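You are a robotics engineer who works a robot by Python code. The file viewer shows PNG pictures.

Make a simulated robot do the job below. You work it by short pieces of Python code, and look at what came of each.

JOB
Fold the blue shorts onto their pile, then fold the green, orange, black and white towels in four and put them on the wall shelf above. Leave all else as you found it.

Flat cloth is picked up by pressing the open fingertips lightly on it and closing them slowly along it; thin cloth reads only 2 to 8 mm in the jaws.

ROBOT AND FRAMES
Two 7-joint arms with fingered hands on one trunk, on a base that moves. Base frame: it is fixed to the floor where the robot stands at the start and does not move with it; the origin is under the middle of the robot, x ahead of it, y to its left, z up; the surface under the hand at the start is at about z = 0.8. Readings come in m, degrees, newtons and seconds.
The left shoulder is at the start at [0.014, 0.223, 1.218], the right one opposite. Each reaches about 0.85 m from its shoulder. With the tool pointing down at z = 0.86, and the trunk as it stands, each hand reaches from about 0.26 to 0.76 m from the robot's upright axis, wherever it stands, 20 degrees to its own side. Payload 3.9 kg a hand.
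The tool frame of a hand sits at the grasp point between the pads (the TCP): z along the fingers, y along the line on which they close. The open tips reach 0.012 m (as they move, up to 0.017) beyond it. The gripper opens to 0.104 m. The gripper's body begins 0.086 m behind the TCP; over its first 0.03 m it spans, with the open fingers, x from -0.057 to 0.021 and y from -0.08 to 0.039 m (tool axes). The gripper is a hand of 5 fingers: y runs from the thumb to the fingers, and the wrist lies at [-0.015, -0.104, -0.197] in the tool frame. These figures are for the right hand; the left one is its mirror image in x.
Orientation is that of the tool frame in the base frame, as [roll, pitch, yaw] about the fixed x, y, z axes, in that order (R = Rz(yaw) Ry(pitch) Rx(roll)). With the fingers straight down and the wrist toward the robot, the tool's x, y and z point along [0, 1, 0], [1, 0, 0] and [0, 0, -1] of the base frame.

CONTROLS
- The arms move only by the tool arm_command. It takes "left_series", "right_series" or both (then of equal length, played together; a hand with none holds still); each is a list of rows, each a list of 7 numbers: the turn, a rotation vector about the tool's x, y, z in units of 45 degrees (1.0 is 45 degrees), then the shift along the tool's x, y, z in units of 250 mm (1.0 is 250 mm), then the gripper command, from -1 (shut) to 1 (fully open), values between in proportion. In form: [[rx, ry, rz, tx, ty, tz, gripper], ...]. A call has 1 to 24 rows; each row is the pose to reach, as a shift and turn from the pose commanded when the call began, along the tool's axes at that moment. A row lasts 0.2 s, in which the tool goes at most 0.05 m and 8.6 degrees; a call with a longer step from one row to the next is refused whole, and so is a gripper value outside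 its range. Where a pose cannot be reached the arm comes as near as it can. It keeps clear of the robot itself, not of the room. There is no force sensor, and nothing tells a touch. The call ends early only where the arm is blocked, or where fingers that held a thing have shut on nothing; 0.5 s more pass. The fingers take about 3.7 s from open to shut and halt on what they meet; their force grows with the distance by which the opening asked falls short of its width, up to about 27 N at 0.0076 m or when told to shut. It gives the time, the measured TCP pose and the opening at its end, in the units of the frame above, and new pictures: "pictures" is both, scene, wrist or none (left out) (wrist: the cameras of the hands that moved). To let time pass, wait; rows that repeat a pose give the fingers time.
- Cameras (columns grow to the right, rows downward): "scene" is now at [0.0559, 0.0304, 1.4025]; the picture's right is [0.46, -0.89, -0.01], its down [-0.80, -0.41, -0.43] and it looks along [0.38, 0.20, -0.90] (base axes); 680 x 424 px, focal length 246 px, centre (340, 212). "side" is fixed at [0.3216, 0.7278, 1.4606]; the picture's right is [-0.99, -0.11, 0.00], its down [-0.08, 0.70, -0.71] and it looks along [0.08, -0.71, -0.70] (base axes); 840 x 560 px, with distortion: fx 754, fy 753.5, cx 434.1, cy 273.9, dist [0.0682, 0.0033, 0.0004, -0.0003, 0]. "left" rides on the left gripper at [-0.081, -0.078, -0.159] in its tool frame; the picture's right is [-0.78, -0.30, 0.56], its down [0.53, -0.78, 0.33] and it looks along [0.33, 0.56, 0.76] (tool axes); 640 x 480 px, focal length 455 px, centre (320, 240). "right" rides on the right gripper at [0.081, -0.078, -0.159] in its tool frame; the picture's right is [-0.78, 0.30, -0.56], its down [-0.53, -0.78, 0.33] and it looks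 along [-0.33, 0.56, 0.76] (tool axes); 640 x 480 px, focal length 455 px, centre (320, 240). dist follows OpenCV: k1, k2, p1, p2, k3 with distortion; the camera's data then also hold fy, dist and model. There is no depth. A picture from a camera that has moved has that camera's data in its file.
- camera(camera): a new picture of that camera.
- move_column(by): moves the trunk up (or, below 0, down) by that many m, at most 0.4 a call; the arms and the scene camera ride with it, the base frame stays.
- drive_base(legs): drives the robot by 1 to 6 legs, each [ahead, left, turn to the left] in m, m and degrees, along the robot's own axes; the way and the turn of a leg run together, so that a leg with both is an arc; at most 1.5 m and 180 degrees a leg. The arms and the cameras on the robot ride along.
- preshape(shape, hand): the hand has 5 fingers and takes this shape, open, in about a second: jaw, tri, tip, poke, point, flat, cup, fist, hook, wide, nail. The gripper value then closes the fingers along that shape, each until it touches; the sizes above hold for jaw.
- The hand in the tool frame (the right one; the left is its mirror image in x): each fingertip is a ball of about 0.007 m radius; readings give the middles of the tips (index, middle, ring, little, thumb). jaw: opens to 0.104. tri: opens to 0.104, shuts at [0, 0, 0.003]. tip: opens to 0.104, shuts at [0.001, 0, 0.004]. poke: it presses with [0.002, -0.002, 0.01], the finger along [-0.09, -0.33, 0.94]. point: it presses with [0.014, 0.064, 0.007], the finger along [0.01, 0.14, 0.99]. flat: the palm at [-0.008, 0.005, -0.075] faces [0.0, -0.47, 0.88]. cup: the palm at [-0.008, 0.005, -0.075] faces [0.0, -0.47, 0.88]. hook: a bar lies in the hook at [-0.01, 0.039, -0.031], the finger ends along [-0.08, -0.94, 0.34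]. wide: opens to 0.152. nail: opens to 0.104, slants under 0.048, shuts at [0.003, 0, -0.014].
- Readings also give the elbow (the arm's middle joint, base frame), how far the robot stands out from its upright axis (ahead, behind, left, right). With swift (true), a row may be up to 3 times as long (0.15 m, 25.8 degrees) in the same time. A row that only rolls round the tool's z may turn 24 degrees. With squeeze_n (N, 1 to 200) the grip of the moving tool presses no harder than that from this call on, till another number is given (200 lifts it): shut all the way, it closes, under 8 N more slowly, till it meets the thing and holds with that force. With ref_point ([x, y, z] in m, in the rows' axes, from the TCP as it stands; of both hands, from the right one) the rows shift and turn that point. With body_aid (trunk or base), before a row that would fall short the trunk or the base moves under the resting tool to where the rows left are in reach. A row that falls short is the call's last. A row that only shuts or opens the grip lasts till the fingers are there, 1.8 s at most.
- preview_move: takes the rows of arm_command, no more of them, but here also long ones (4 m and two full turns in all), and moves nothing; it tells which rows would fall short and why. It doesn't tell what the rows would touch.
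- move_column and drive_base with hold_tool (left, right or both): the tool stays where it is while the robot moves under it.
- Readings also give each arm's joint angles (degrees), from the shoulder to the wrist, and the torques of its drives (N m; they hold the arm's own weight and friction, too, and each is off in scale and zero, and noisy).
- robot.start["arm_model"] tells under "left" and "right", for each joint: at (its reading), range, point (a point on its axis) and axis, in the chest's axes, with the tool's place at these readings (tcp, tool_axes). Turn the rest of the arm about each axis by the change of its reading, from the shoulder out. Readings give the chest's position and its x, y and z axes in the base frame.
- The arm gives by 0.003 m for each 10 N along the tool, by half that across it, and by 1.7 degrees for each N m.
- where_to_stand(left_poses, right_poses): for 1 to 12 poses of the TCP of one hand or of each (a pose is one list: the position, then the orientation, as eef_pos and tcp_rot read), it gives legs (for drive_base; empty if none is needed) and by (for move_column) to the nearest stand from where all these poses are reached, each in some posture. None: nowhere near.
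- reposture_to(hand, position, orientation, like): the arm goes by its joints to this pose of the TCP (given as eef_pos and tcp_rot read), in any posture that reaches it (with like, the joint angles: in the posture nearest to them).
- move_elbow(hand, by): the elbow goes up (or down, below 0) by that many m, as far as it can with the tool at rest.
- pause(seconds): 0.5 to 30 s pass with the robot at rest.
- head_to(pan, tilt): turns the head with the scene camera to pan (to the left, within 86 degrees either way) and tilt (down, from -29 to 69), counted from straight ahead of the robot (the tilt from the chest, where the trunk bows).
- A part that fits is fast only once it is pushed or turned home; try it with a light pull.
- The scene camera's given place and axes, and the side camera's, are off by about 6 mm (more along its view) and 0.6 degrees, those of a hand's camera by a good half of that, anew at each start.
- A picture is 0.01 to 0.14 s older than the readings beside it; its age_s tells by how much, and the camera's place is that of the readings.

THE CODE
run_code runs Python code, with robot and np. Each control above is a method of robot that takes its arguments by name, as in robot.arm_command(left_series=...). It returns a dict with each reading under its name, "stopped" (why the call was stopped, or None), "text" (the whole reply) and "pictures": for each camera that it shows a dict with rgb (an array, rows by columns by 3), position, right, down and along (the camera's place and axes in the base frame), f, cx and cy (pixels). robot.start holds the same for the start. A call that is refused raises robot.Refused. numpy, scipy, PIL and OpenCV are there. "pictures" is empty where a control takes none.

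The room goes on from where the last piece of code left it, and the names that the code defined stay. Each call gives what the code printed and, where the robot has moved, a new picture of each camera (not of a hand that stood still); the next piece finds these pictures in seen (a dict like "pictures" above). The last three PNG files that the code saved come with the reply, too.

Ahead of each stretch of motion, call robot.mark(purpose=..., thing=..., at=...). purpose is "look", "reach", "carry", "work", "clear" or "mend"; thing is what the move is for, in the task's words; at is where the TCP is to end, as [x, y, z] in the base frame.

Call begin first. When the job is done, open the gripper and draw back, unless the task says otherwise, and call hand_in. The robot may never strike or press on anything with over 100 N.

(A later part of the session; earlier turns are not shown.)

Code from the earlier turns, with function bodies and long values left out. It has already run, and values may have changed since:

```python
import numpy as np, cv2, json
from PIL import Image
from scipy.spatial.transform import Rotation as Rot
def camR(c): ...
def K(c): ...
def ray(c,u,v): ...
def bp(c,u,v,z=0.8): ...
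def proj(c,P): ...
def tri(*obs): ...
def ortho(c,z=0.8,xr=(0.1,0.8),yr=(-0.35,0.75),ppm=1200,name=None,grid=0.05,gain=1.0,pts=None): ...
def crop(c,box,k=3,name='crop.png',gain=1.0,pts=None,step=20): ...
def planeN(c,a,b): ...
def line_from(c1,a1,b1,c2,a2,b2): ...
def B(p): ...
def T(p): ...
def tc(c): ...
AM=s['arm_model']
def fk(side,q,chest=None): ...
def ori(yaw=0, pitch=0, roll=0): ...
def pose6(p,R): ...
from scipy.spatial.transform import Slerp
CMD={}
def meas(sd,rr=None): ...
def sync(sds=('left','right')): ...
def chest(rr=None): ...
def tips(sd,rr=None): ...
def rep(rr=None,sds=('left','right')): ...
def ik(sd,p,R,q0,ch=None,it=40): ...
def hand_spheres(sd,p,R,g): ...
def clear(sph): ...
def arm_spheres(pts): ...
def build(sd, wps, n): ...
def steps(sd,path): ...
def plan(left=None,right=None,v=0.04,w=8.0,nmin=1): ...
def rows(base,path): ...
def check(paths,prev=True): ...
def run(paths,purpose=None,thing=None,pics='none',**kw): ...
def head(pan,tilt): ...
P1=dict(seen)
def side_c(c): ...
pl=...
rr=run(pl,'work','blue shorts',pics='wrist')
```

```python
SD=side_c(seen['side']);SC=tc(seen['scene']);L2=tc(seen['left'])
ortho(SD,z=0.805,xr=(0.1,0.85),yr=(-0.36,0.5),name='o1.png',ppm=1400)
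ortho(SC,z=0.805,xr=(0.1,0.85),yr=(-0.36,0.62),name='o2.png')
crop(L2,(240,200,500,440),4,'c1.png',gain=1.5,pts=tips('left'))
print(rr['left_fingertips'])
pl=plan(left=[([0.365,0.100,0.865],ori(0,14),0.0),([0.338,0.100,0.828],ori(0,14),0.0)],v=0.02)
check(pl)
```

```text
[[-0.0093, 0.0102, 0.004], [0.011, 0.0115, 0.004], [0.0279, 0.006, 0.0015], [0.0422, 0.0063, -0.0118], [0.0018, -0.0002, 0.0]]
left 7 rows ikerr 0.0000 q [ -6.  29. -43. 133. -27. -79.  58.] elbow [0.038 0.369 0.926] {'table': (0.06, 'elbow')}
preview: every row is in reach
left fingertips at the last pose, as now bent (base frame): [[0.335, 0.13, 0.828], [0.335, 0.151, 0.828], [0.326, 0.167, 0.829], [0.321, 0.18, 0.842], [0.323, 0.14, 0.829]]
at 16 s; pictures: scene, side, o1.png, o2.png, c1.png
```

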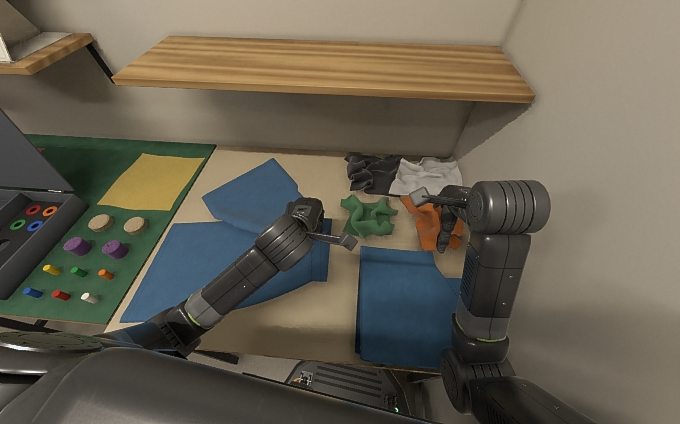

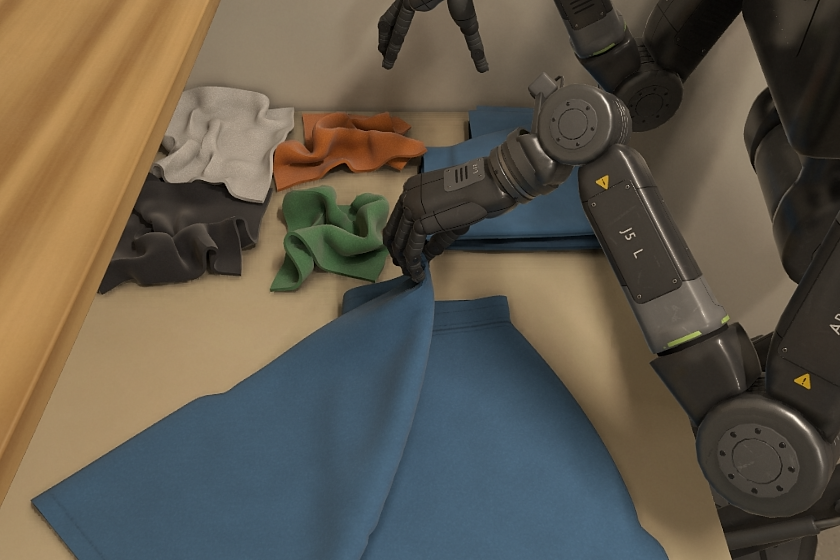

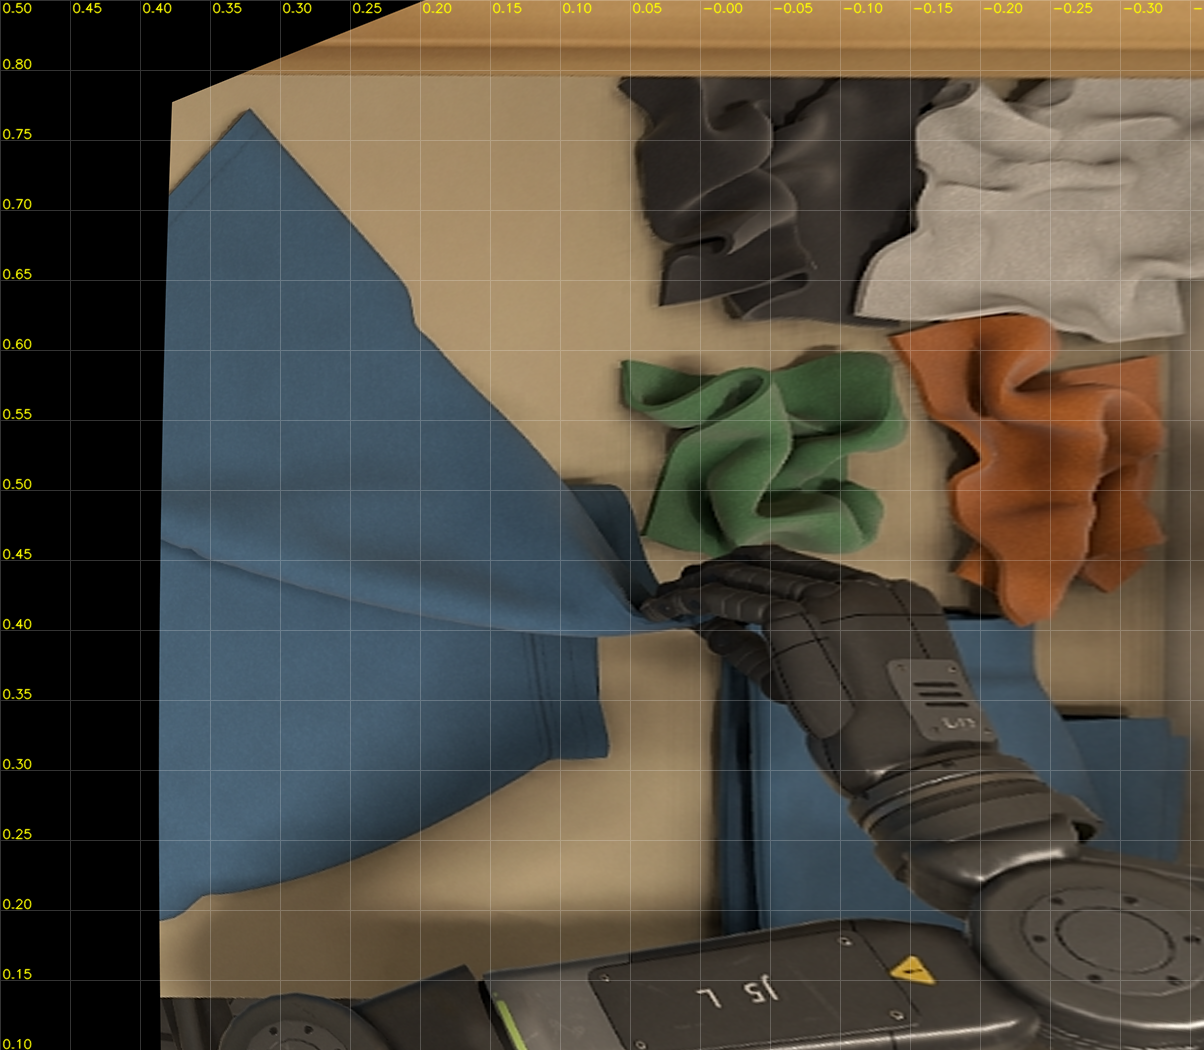

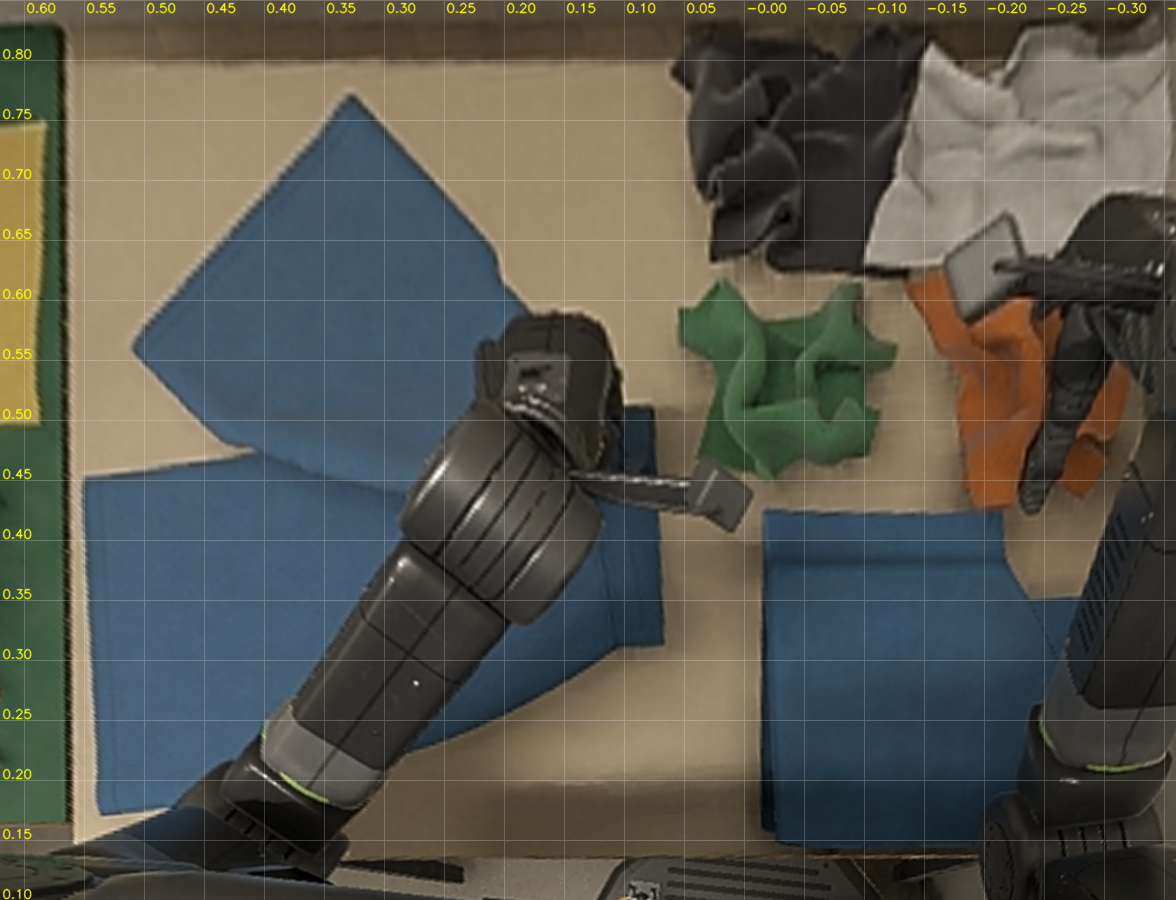

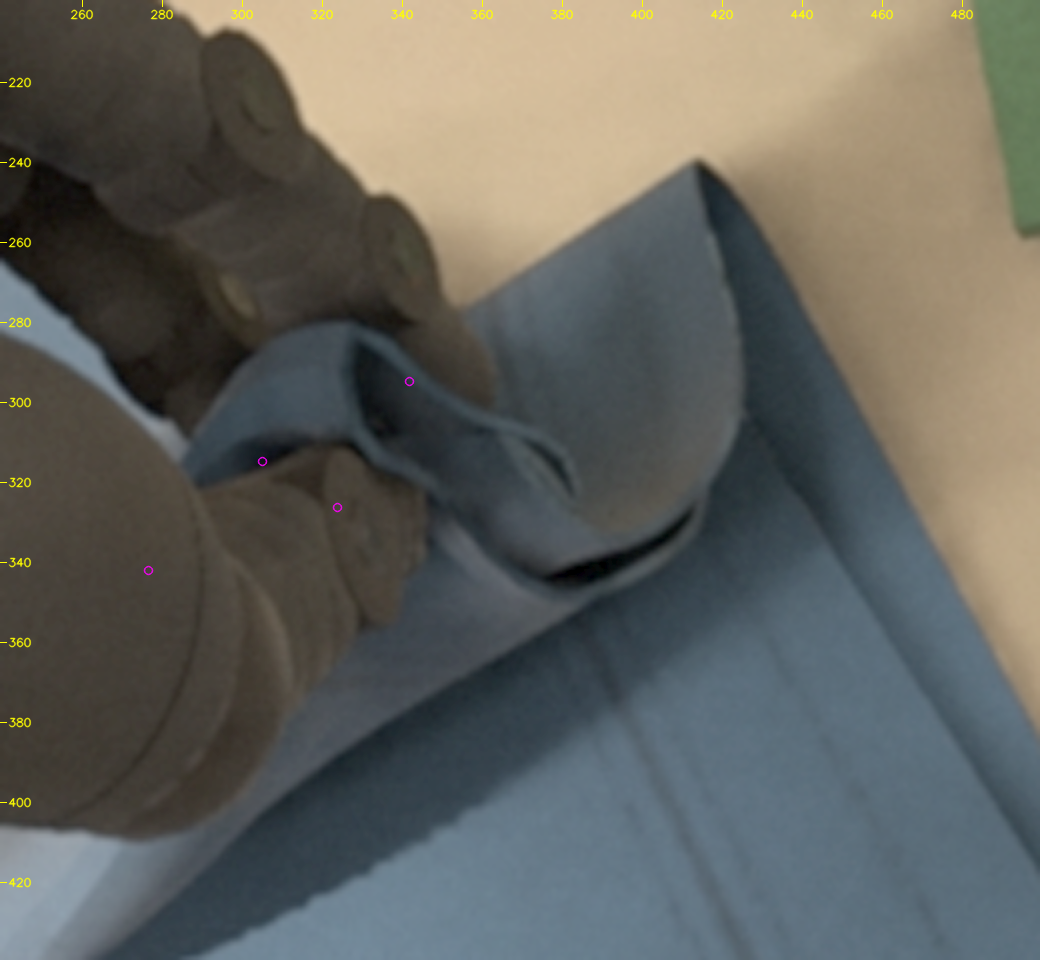

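```python
pl=plan(left=[([0.365,0.096,0.868],ori(0,14),0.0),([0.335,0.093,0.826],ori(0,14),0.0)],v=0.02)
rr=run(pl,'work','blue shorts',pics='wrist');rep(sds=['left'])
crop(tc(robot.camera(camera='scene')['pictures']['scene']),(0,300,480,424),3.5,'c1.png',gain=1.8)
```

```text
t 17.3 stopped None base [-0.0049  0.0022] -6.7 chest [-0.0264  0.0039  1.2186]
  left p [0.3343 0.0926 0.8275] err [-0.0007 -0.0004  0.0015] rot err 0.2 gap 0.0029 elbow [0.0385 0.362  0.923 ]
    q [-5.4, 28.0, -45.1, 132.6, -28.5, -80.1, 58.3] tq [3.99, 1.39, 1.1, 7.42, -0.65, 0.74, 0.08]
at 17 s; pictures: scene, left, side, c1.png
```

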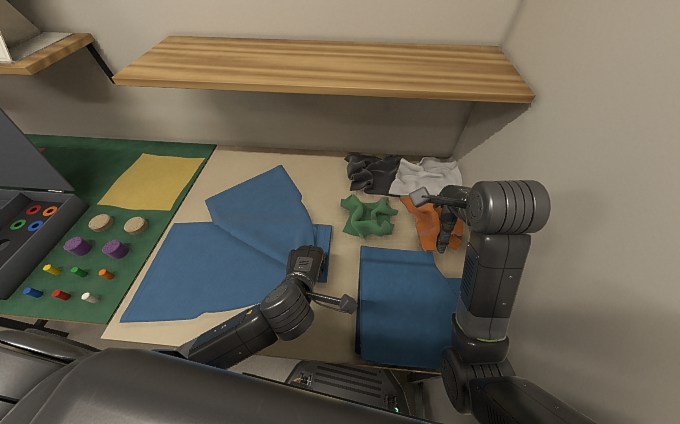

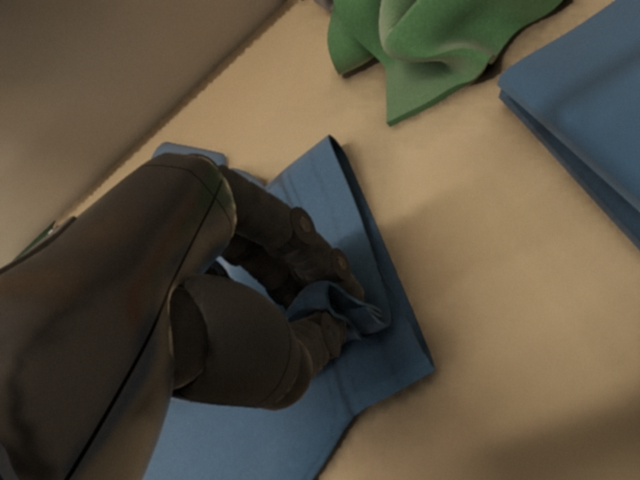

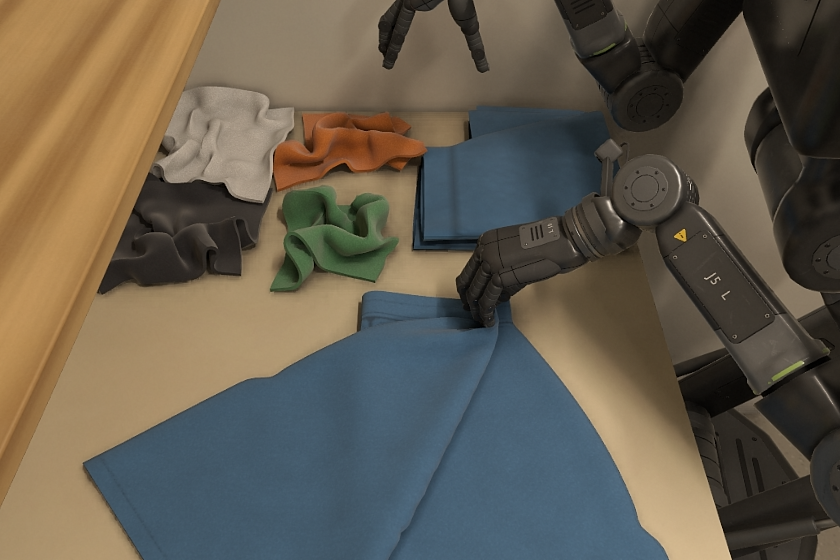

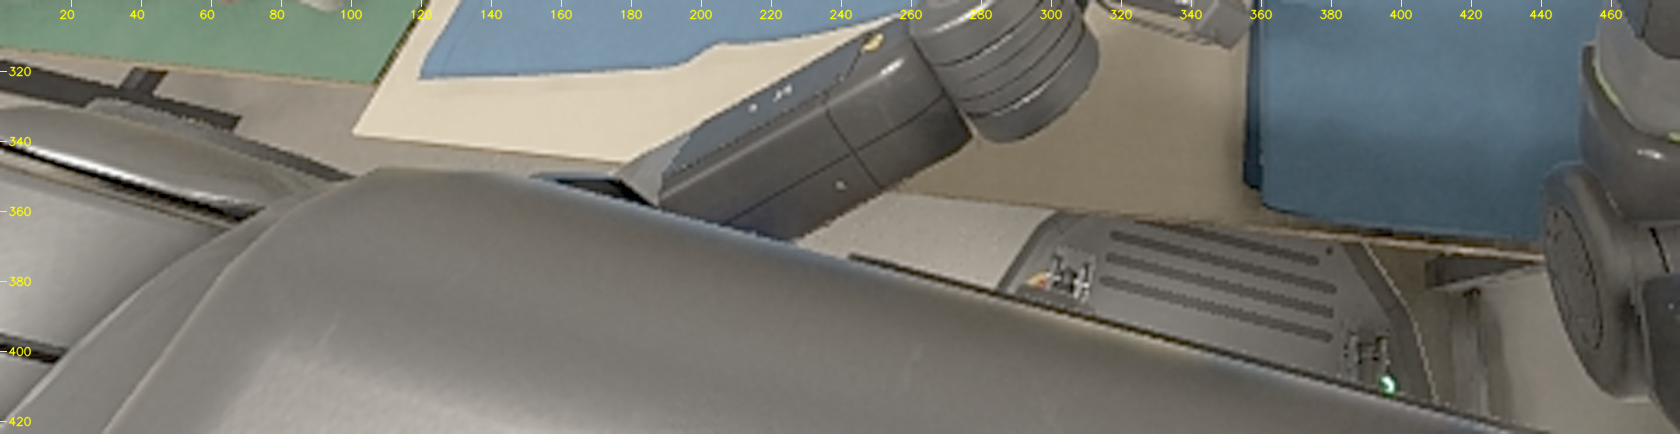

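```python
SD=side_c(seen['side']);SC=tc(seen['scene'])
print('hem corner',bp(SD,84,463,0.803),bp(SC,281,165,0.803),'seam',bp(SD,245,379,0.803),'hem',bp(SD,141,559,0.803),bp(SC,205,200,0.803))
print('near leg',bp(SC,120,322,0.803),bp(SC,174,223,0.803))
print('table leg foot',bp(tc(P1['scene']),238,361,0),bp(tc(P1['scene']),238,354,0),bp(SC,408,376,0),'base',bp(SC,300,362,0.25),bp(SC,287,381,0.25),bp(SC,392,368,0.25))
pl=plan(left=[([0.331,0.093,0.829],ori(0,12),0.025,0.18),([0.34,0.10,0.875],ori(0,8),0.045,0.34),([0.50,0.19,0.905],ori(0,3),0.06,0.62),([0.675,0.275,0.845],ori(),0.07,1.0)],v=0.04,nmin=20)
check(pl)
```

```text
hem corner [0.7377 0.2836 0.803 ] [0.7359 0.2874 0.803 ] seam [0.6003 0.1853 0.803 ] hem [0.6572 0.3801 0.803 ] [0.5493 0.4947 0.803 ]
near leg [0.1713 0.5361 0.803 ] [0.4529 0.5502 0.803 ]
table leg foot [0.179  0.5285 0.    ] [0.2084 0.5388 0.    ] [ 0.1929 -0.305   0.    ] base [0.1802 0.1841 0.25  ] [0.1126 0.2227 0.25  ] [ 0.1933 -0.1878  0.25  ]
left 26 rows ikerr 0.0001 q [ 44.  26. -21.  60.  27. -62.  12.] elbow [0.272 0.333 1.017] {'table': (0.059, 'th'), 'shelf': (0.031, 'wrist')}
preview: every row is in reach
left fingertips at the last pose, as now bent (base frame): [[0.649, 0.343, 0.843], [0.648, 0.364, 0.843], [0.64, 0.38, 0.846], [0.639, 0.394, 0.859], [0.637, 0.353, 0.847]]
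at 18 s; pictures: scene, side
```

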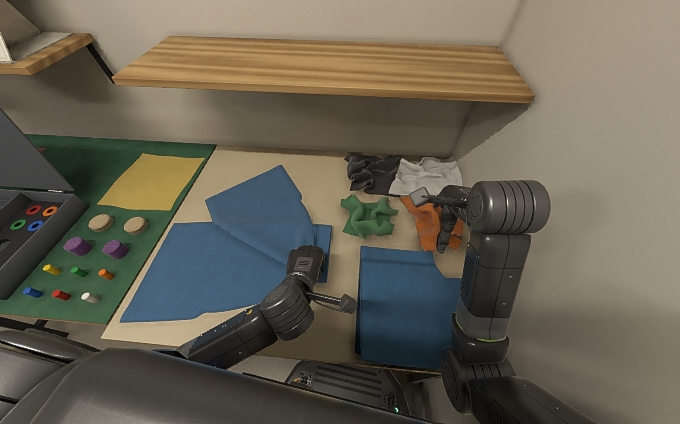

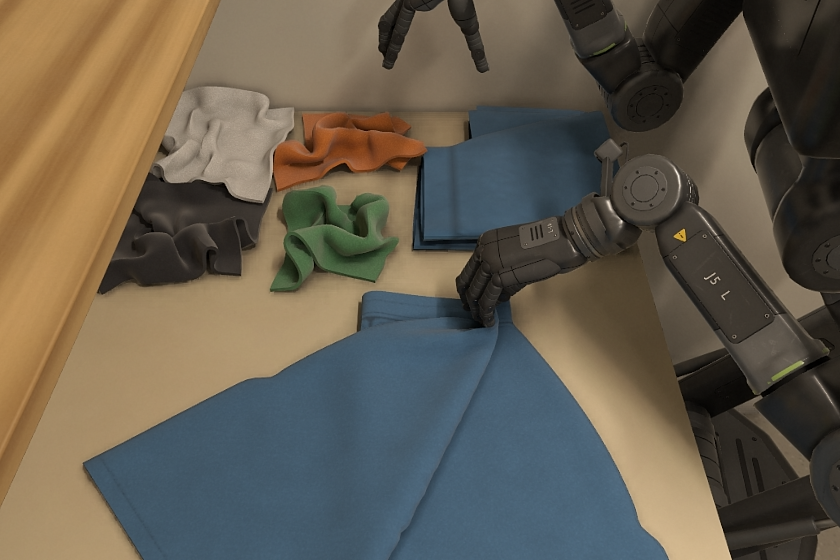

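```python
pl=plan(left=[([0.331,0.093,0.829],ori(0,12),0.026,0.55),([0.335,0.096,0.858],ori(0,10),0.04,1.0)],v=0.02,nmin=8)
rr=run(pl,'clear','blue shorts')
pl=plan(left=[([0.48,0.18,0.905],ori(0,4),0.055),([0.64,0.262,0.868],ori(),0.066),([0.68,0.283,0.832],ori(),0.068)],v=0.045)
rr=run(pl,'reach','blue shorts',pics='wrist');rep(sds=['left'])
```

```text
t 23.2 stopped None base [-0.0049  0.0022] -6.7 chest [-0.0242  0.0042  1.2184]
  left p [0.6799 0.2831 0.8326] err [-0.0001  0.0001  0.0006] rot err 0.2 gap 0.068 elbow [0.2728 0.3335 1.017 ]
    q [44.5, 26.6, -21.4, 57.9, 27.5, -59.1, 10.5] tq [23.85, 5.96, 3.63, 7.5, -0.24, 1.12, 0.05]
at 23 s; pictures: scene, left, side
```

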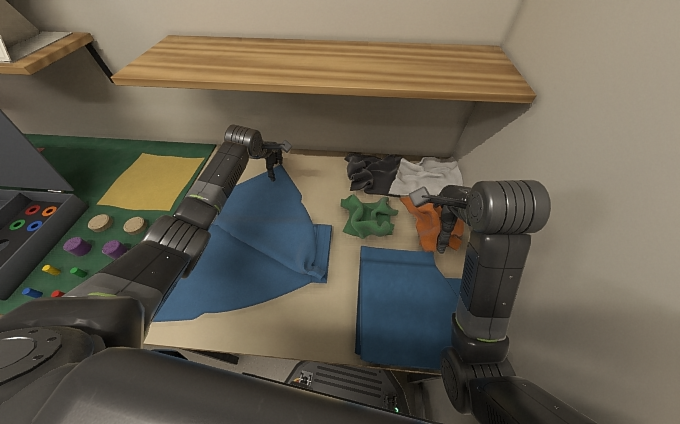

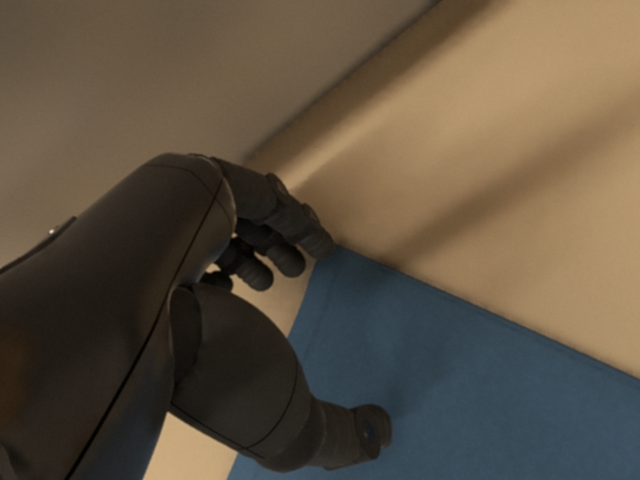

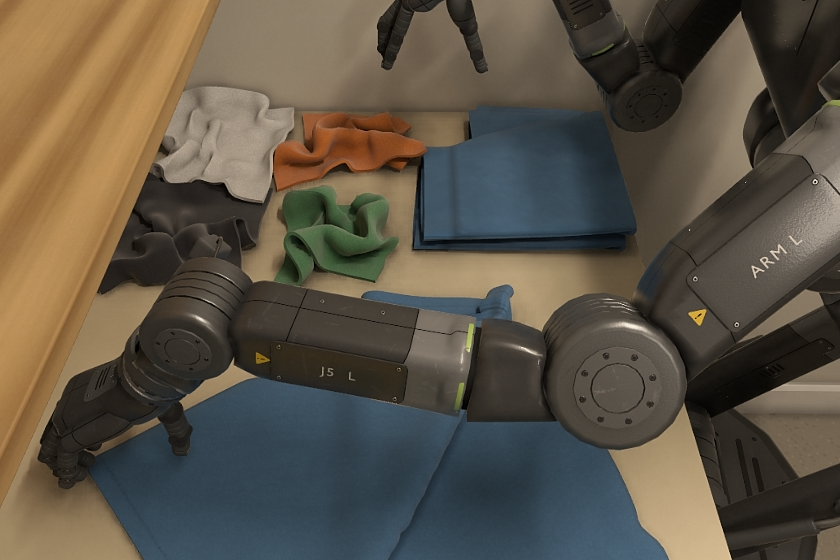

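```python
print(bp(tc(seen['left']),330,242,0.803))
def lin(a,b,n):
    S=Slerp([0,1],Rot.from_matrix(np.array([a[1],b[1]])))
    return [(a[0]+(b[0]-a[0])*t,S(t).as_matrix(),a[2]+(b[2]-a[2])*t) for t in np.arange(1,n+1)/n]
def pinch(targets,thing,nd=4,pics='wrist',rate=0.0053,**kw):
    # targets: {side:(p_down, p_end)}; go down, then close along the cloth
    nc=int(np.ceil(max(CMD[sd][2] for sd in targets)/rate));paths={}
    for sd,(pd,pe) in targets.items():
        p,R,g=CMD[sd];a=(np.array(pd,float),R,g);b=(np.array(pe,float),R,0.0)
        paths[sd]=build(sd,[(pd,None,None)],nd)+lin(a,b,nc)+[b]*2
    return run(paths,'reach',thing,pics=pics,**kw)
rr=pinch({'left':([0.682,0.282,0.8095],[0.662,0.282,0.8095])},'blue shorts');rep(sds=['left']);print(rr['left_fingertips'])
Image.fromarray(rr['pictures']['left']['rgb']).save('c1.png')
if not rr['stopped']:
    pl=plan(left=[([0.645,0.29,0.845],None,0.0),([0.60,0.32,0.885],ori(-5,6),0.0)],v=0.02)
    rr=run(pl,'work','blue shorts',pics='wrist');rep(sds=['left']);print(rr['left_fingertips'])
```

```text
[0.735  0.2805 0.803 ]
t 27.5 stopped None base [-0.0049  0.0022] -6.7 chest [-0.0248  0.004   1.2185]
  left p [0.6623 0.2817 0.8127] err [ 0.0003 -0.0003  0.0032] rot err 0.3 gap 0.0111 elbow [0.2563 0.3394 1.002 ]
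    q [40.0, 27.3, -20.9, 61.8, 26.7, -58.0, 12.2] tq [18.59, 6.83, 3.46, 5.78, -0.17, 0.4, 0.01]
[[-0.0046, 0.0153, 0.0042], [0.0117, 0.0125, 0.0028], [0.0264, 0.0105, 0.0001], [0.0432, 0.0115, -0.0116], [-0.0017, 0.0005, -0.0007]]
t 29.4 stopped None base [-0.0049  0.0022] -6.7 chest [-0.0249  0.0047  1.2184]
  left p [0.5987 0.3194 0.8869] err [-0.0013 -0.0006  0.0019] rot err 0.2 gap 0.0081 elbow [0.189  0.4178 1.003 ]
    q [26.5, 41.5, -13.8, 89.9, 35.8, -63.8, 13.1] tq [17.59, 11.92, 6.01, 6.15, -0.19, 1.33, 0.01]
[[-0.0077, 0.0147, 0.0038], [0.0108, 0.0124, 0.0041], [0.0279, 0.0072, 0.0012], [0.0428, 0.0091, -0.0121], [-0.0028, -0.0003, -0.001]]
at 29 s; pictures: scene, left, side, c1.png
```

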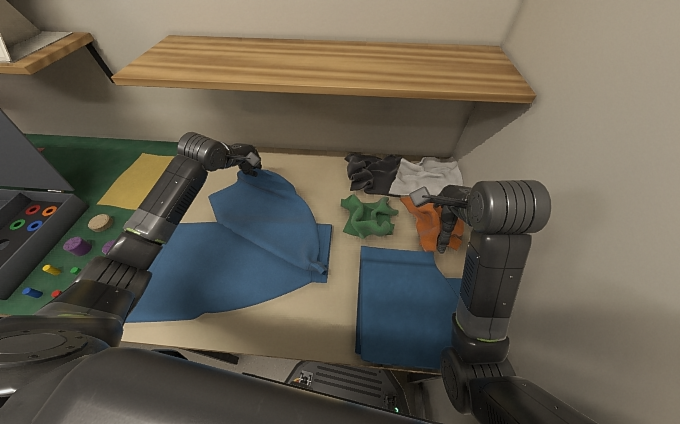

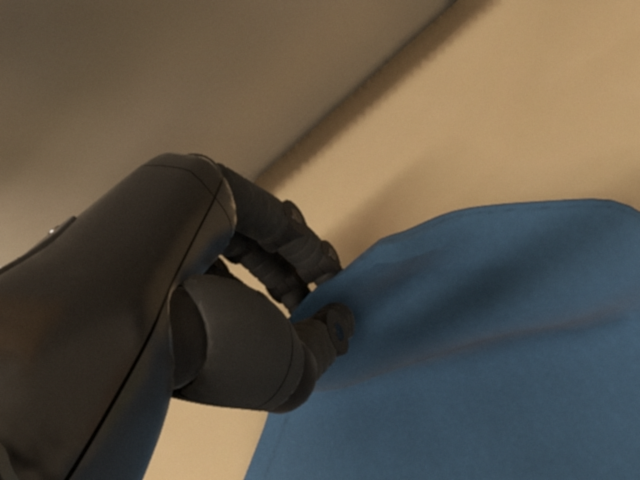

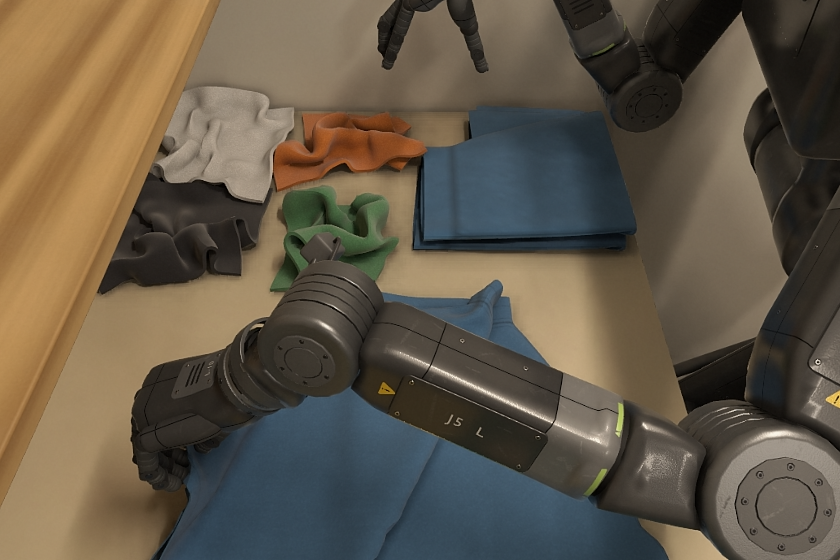

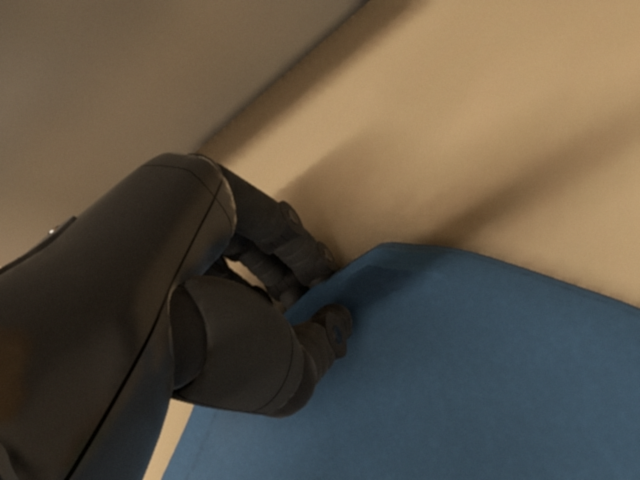

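```python
pl=plan(left=[([0.53,0.39,0.97],ori(-8,18),0.0),([0.45,0.46,1.035],ori(-12,26),0.0),([0.345,0.50,1.0],ori(-18,24),0.0),([0.27,0.497,0.905],ori(-24,18),0.0)],v=0.03)
check(pl)
```

```text
left 22 rows ikerr 0.0000 q [-40.  28.  64. 109.  95. -72. -57.] elbow [-0.115  0.409  0.998] {'shelf': (0.076, 'wrist')}
preview: every row is in reach
left fingertips at the last pose, as now bent (base frame): [[0.222, 0.513, 0.907], [0.226, 0.531, 0.906], [0.225, 0.549, 0.907], [0.227, 0.564, 0.92], [0.208, 0.522, 0.907]]
at 30 s; pictures: scene, side
```

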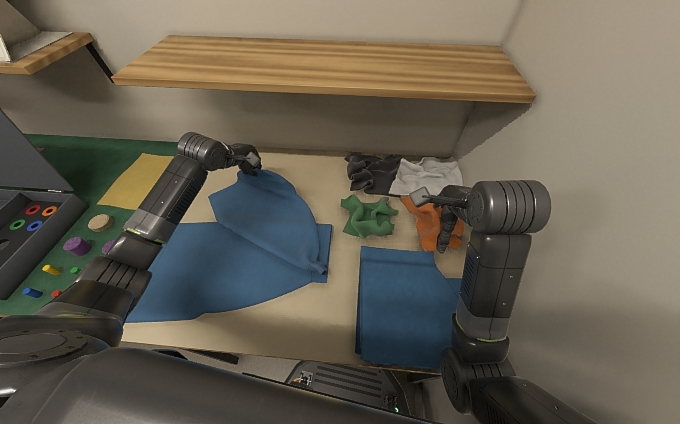

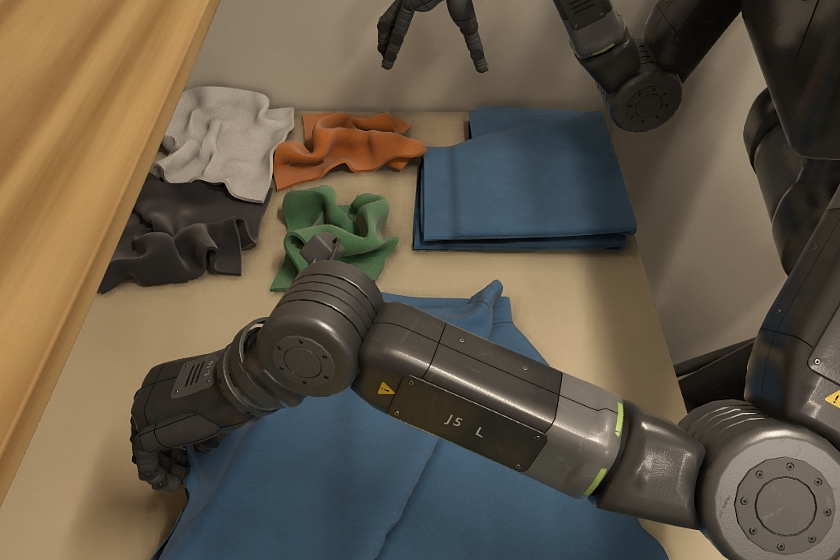

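```python
rr=run(pl,'work','blue shorts',pics='both');rep(sds=['left'])
ortho(tc(rr['pictures']['scene']),z=0.805,xr=(0.1,0.75),yr=(-0.05,0.65),name='o2.png',ppm=1400)
```

```text
t 35.3 stopped None base [-0.0049  0.0022] -6.7 chest [-0.027   0.0053  1.2184]
  left p [0.2696 0.4973 0.9061] err [-0.0004  0.0003  0.0011] rot err 0.3 gap 0.008 elbow [-0.1087  0.4034  0.99  ]
    q [-37.5, 27.0, 64.5, 109.1, 93.6, -74.4, -56.6] tq [-3.44, 12.4, 5.28, 4.94, 0.92, 0.93, 0.08]
at 35 s; pictures: scene, left, side, o2.png
```

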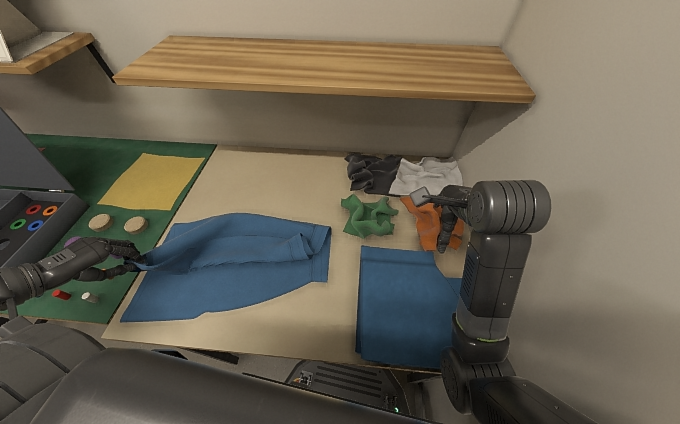

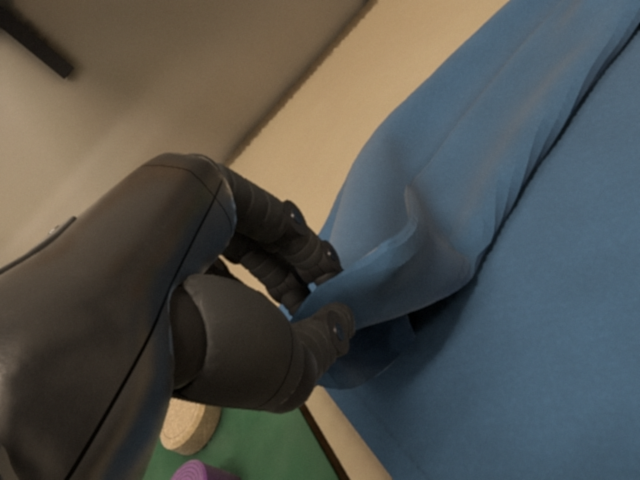

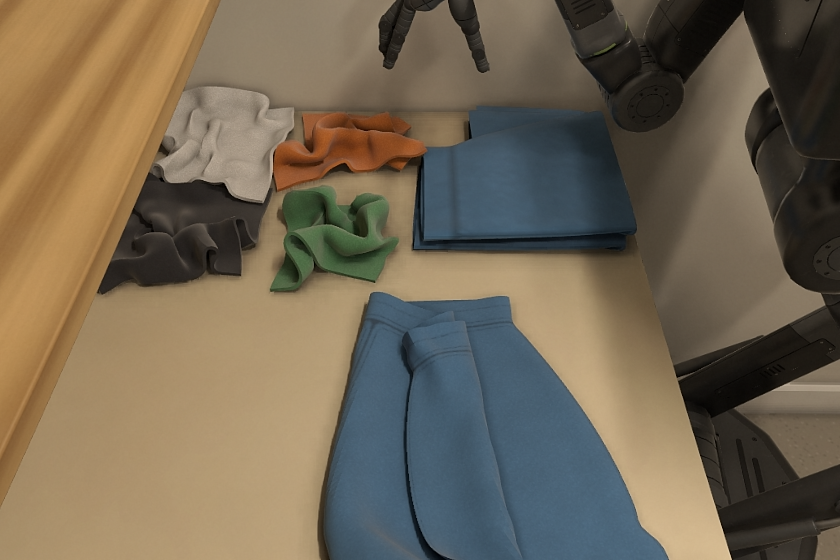

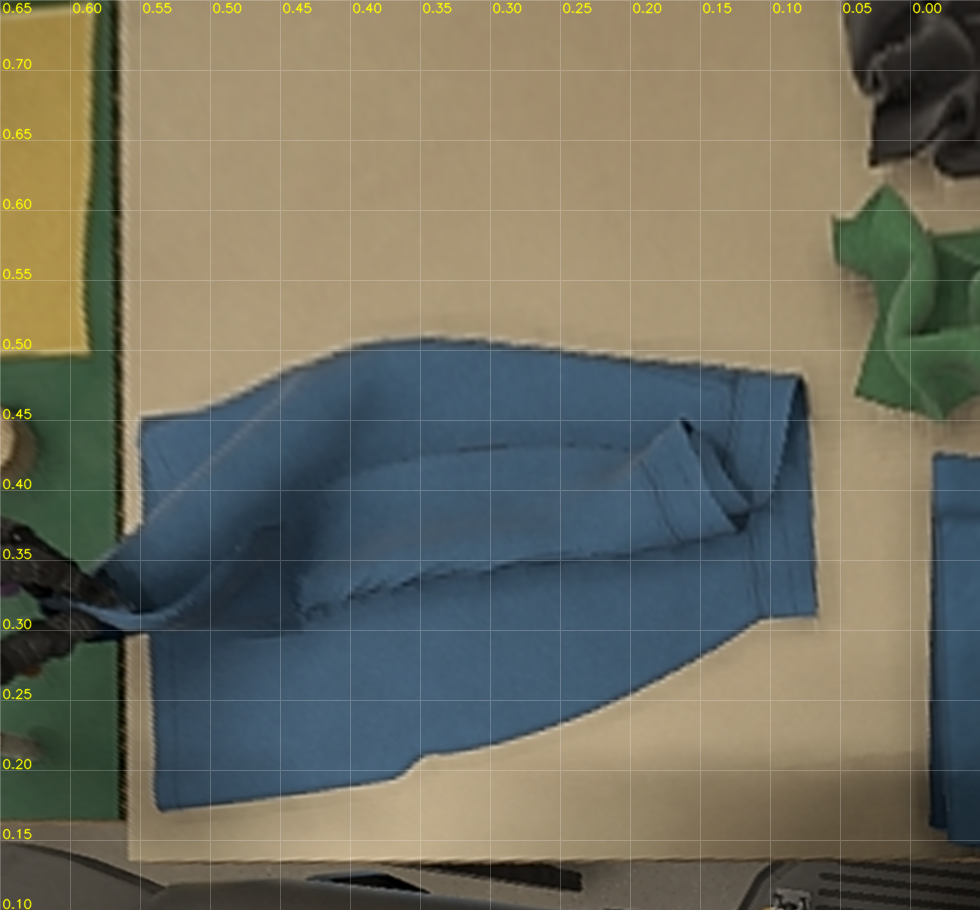

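```python
SD=side_c(seen['side']);SC=tc(seen['scene'])
crop(SD,(350,280,530,400),7,'c1.png',gain=1.5,step=10)
crop(SC,(270,215,345,290),12,'c2.png',gain=1.5,step=10)
```

```text
at 35 s; pictures: c1.png, c2.png
```

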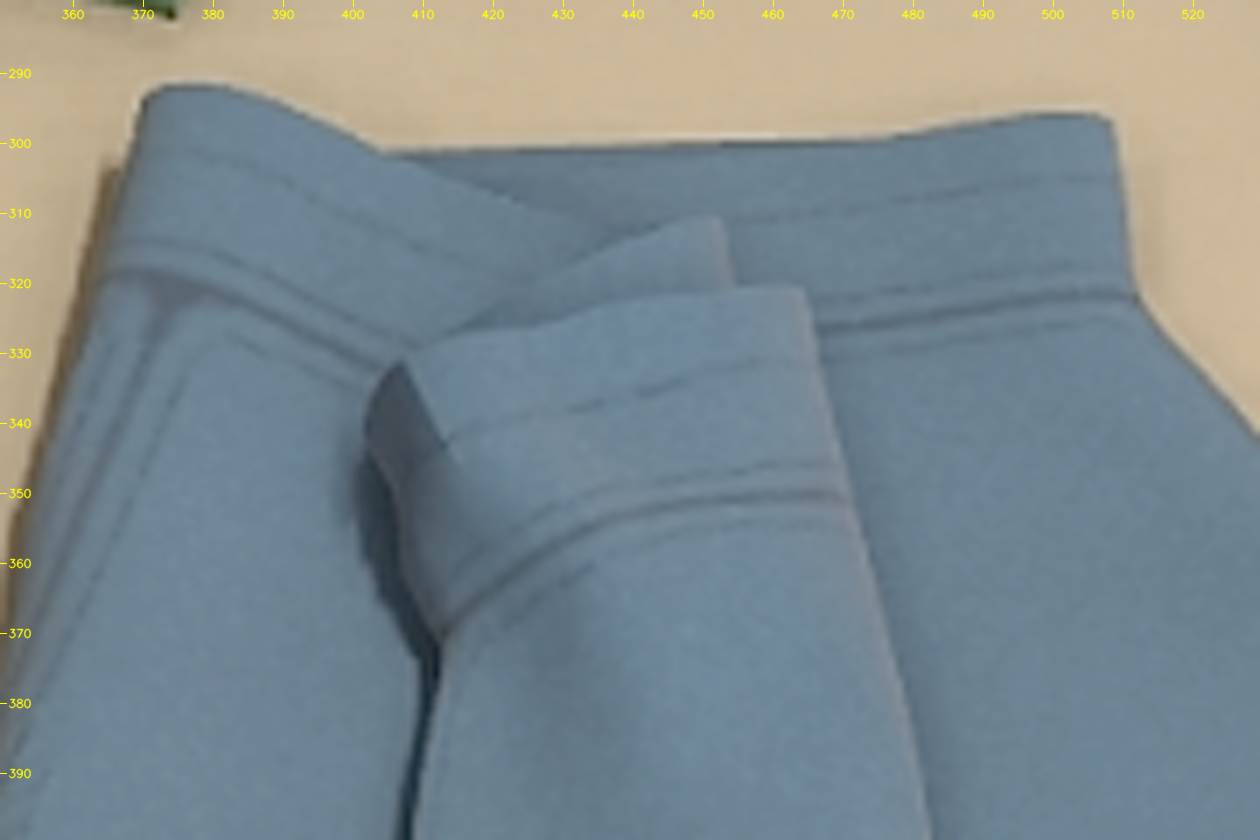

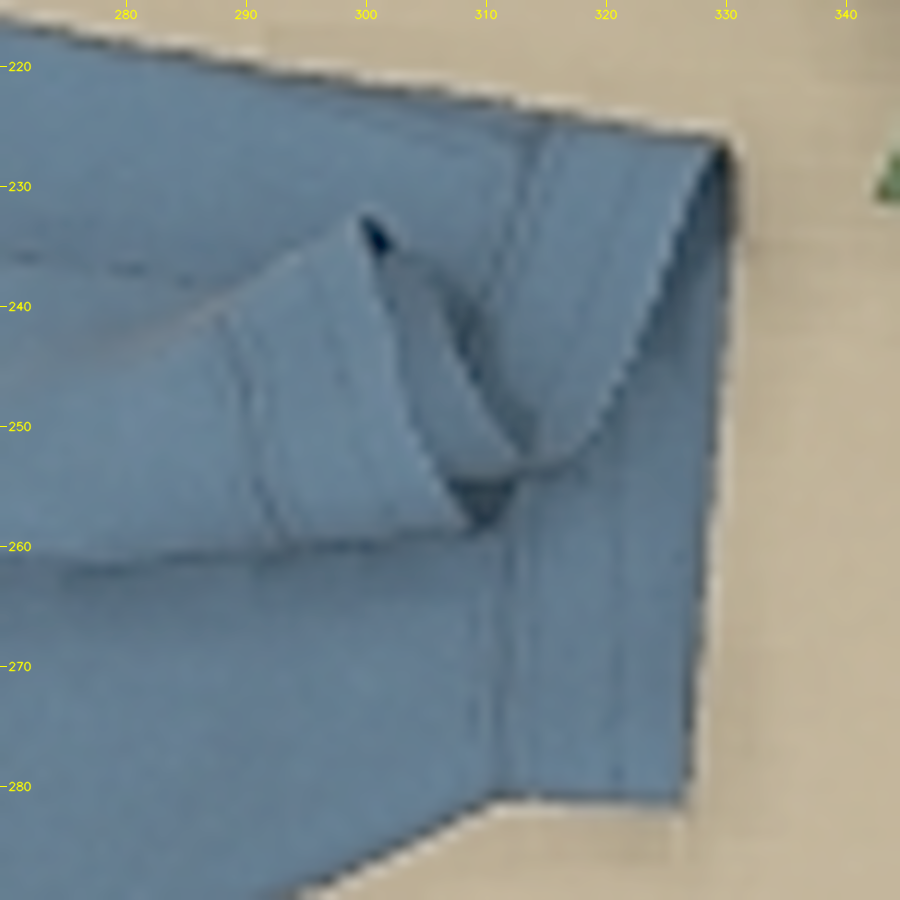

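```python
print('corner top',tri((SC,299.5,232.3),(SD,407,331)))
print('corner low',tri((SC,302,235),(SD,402,341)))
print('band',tri((SC,287.5,240.5),(SD,413,368)))
print('fold top',tri((SC,309,258.5),(SD,464,321)))
print('fold band',tri((SC,293,259.5),(SD,471,351)))
print('fold low',tri((SC,313,253.5),(SD,452,311)))
print('near corner',tri((SC,326.5,281.5),(SD,508,297)))
print('near notch',tri((SC,310.5,280.7),(SD,512,322)))
print('centre',tri((SC,329.3,226.3),(SD,372,293)))
```

```text
corner top (array([0.4263, 0.155 , 0.8453]), [0.001, 0.001])
corner low (array([0.4318, 0.1514, 0.824 ]), [0.0004, 0.0004])
band (array([0.4165, 0.1882, 0.8202]), [0.0033, 0.0033])
fold top (array([0.3627, 0.1202, 0.8212]), [0.0006, 0.0006])
fold band (array([0.3568, 0.1623, 0.8195]), [0.0006, 0.0006])
fold low (array([0.3757, 0.1107, 0.8272]), [0.0001, 0.0001])
near corner (array([0.3089, 0.068 , 0.8058]), [0.0019, 0.0019])
near notch (array([0.3073, 0.1089, 0.8068]), [0.0015, 0.0015])
centre (array([0.4682, 0.0782, 0.8238]), [0.0005, 0.0005])
at 35 s; pictures: none, as the robot has not moved
```

```python
pl=plan(right=[([0.40,0.0,0.945],ori(18),0.072),([0.404,0.15,0.89],ori(28),0.055),([0.406,0.167,0.862],ori(29),0.052)],v=0.04,nmin=12)
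check(pl)
```

```text
right 13 rows ikerr 0.0000 q [ 24. -21. -50.  84.  -6. -80.  18.] elbow [ 0.133 -0.106  0.949] {'table': (0.057, 'elbow'), 'wall': (0.067, 'elbow'), 'pile': (0.02, 'elbow')}
preview: every row is in reach
right fingertips at the last pose, as now bent (base frame): [[0.426, 0.252, 0.86], [0.437, 0.238, 0.859], [0.447, 0.225, 0.863], [0.454, 0.211, 0.882], [0.335, 0.178, 0.861]]
at 35 s; pictures: scene, side
```

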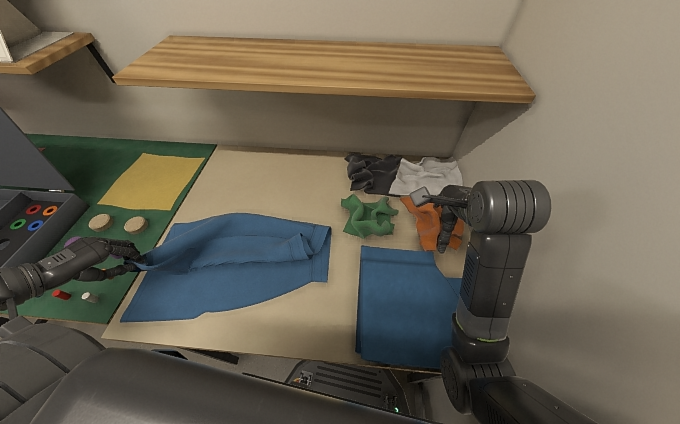

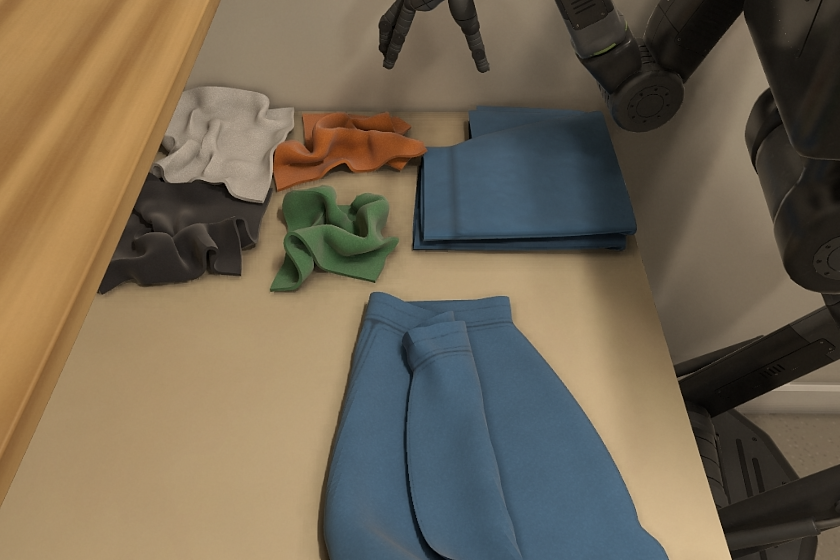

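```python
def chest_at(u,v,h=0,dz=0):
    Rz=Rot.from_euler('z',h,degrees=True).as_matrix()
    A=Rz@Rot.from_euler('y',0.85,degrees=True).as_matrix()
    return (np.array([u,v,0])+Rz@np.array([-0.0197,0,0])+[0,0,1.2184+dz],A)
SEEDS=[[20,10,-15,110,0,-90,10],[10,45,-30,100,20,-70,20],[-10,30,30,120,40,-80,-30],[30,20,-60,90,-20,-80,50],[0,60,-10,110,40,-60,0],[10,40,-60,110,-40,-80,80]]
def feas(sd,p,R,ch):
    out=[]
    rng=np.array(AM[sd]['range'])
    for q0 in SEEDS:
        q,e=ik(sd,np.array(p,float),R,q0,ch,it=80)
        if e<1e-3:
            _,_,pts=fk(sd,q,ch);m=np.minimum(q-rng[:,0],rng[:,1]-q).min()
            out.append((round(float(m)),q.round(0).tolist(),pts[3].round(2).tolist()))
    return sorted(out,reverse=True)[:2]
for st in ((-0.10,0.30,0),(-0.10,0.30,-15),(-0.06,0.26,0)):
    ch_=chest_at(*st);print(st)
    for y in (-45,-65,-85):
        print('  R',y,feas('right',[0.225,0.32,0.815],ori(y),ch_))
    for y in (-20,-45,-65,-85):
        print('  L',y,feas('left',[0.46,0.32,0.815],ori(y),ch_))
print(robot.where_to_stand(left_poses=[pose6([0.46,0.32,0.815],ori(-60))],right_poses=[pose6([0.225,0.32,0.815],ori(-65))])['text'])
```

```text
(-0.1, 0.3, 0)
  R -45 [(4, [5.0, -14.0, -50.0, 101.0, -47.0, -111.0, 77.0], [-0.05, 0.17, 0.91]), (3, [-2.0, -20.0, -44.0, 101.0, -56.0, -103.0, 71.0], [-0.08, 0.2, 0.92])]
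  R -65 []
  R -85 []
  L -20 [(38, [47.0, 15.0, -59.0, 78.0, 26.0, -62.0, 34.0], [0.16, 0.59, 1.0]), (35, [43.0, 12.0, -52.0, 78.0, 22.0, -64.0, 28.0], [0.15, 0.58, 0.99])]
  L -45 [(43, [57.0, 20.0, -73.0, 72.0, 56.0, -48.0, 5.0], [0.18, 0.62, 1.05]), (40, [50.0, 17.0, -59.0, 72.0, 50.0, -54.0, -2.0], [0.17, 0.6, 1.02])]
  L -65 [(42, [65.0, 19.0, -83.0, 63.0, 87.0, -44.0, -30.0], [0.21, 0.61, 1.08]), (40, [56.0, 17.0, -65.0, 62.0, 74.0, -53.0, -32.0], [0.19, 0.6, 1.05])]
  L -85 [(36, [69.0, 13.0, -88.0, 48.0, 111.0, -53.0, -65.0], [0.22, 0.58, 1.1]), (35, [61.0, 12.0, -68.0, 48.0, 91.0, -61.0, -63.0], [0.21, 0.57, 1.07])]
(-0.1, 0.3, -15)
  R -45 [(6, [9.0, -17.0, -61.0, 93.0, -40.0, -109.0, 77.0], [-0.06, 0.17, 0.92]), (5, [11.0, -16.0, -62.0, 93.0, -38.0, -110.0, 79.0], [-0.05, 0.17, 0.92])]
  R -65 []
  R -85 []
  L -20 [(50, [40.0, 33.0, -54.0, 93.0, 25.0, -65.0, 44.0], [0.2, 0.62, 1.01]), (47, [34.0, 29.0, -45.0, 93.0, 22.0, -68.0, 38.0], [0.18, 0.61, 0.98])]
  L -45 [(56, [51.0, 41.0, -68.0, 88.0, 50.0, -48.0, 18.0], [0.23, 0.65, 1.06]), (56, [42.0, 37.0, -53.0, 88.0, 46.0, -54.0, 11.0], [0.2, 0.64, 1.02])]
  L -65 [(63, [62.0, 42.0, -83.0, 81.0, 80.0, -39.0, -15.0], [0.25, 0.65, 1.1]), (62, [50.0, 39.0, -62.0, 81.0, 71.0, -49.0, -19.0], [0.23, 0.64, 1.05])]
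  L -85 [(59, [55.0, 36.0, -67.0, 70.0, 92.0, -55.0, -51.0], [0.24, 0.62, 1.07]), (55, [69.0, 38.0, -91.0, 70.0, 109.0, -43.0, -54.0], [0.27, 0.63, 1.12])]
(-0.06, 0.26, 0)
  R -45 [(3, [0.0, -18.0, -55.0, 98.0, -52.0, -112.0, 81.0], [-0.03, 0.15, 0.91]), (1, [-6.0, -22.0, -51.0, 98.0, -59.0, -106.0, 77.0], [-0.06, 0.18, 0.92])]
  R -65 []
  R -85 []
  L -20 [(47, [43.0, 24.0, -60.0, 91.0, 26.0, -64.0, 37.0], [0.17, 0.6, 1.0]), (44, [38.0, 21.0, -51.0, 91.0, 23.0, -67.0, 30.0], [0.16, 0.58, 0.98])]
  L -45 [(53, [55.0, 30.0, -74.0, 86.0, 54.0, -48.0, 10.0], [0.2, 0.63, 1.05]), (50, [46.0, 27.0, -60.0, 86.0, 49.0, -55.0, 2.0], [0.18, 0.62, 1.01])]
  L -65 [(53, [65.0, 30.0, -87.0, 77.0, 85.0, -41.0, -24.0], [0.22, 0.63, 1.09]), (50, [53.0, 27.0, -66.0, 77.0, 73.0, -52.0, -27.0], [0.2, 0.62, 1.04])]
  L -85 [(49, [70.0, 26.0, -93.0, 66.0, 111.0, -47.0, -59.0], [0.24, 0.61, 1.11]), (47, [58.0, 24.0, -70.0, 66.0, 92.0, -59.0, -57.0], [0.22, 0.6, 1.06])]
legs: [[-0.15, 0.225, 0.0]]
by: -0.1
at 35 s; pictures: scene, side
```

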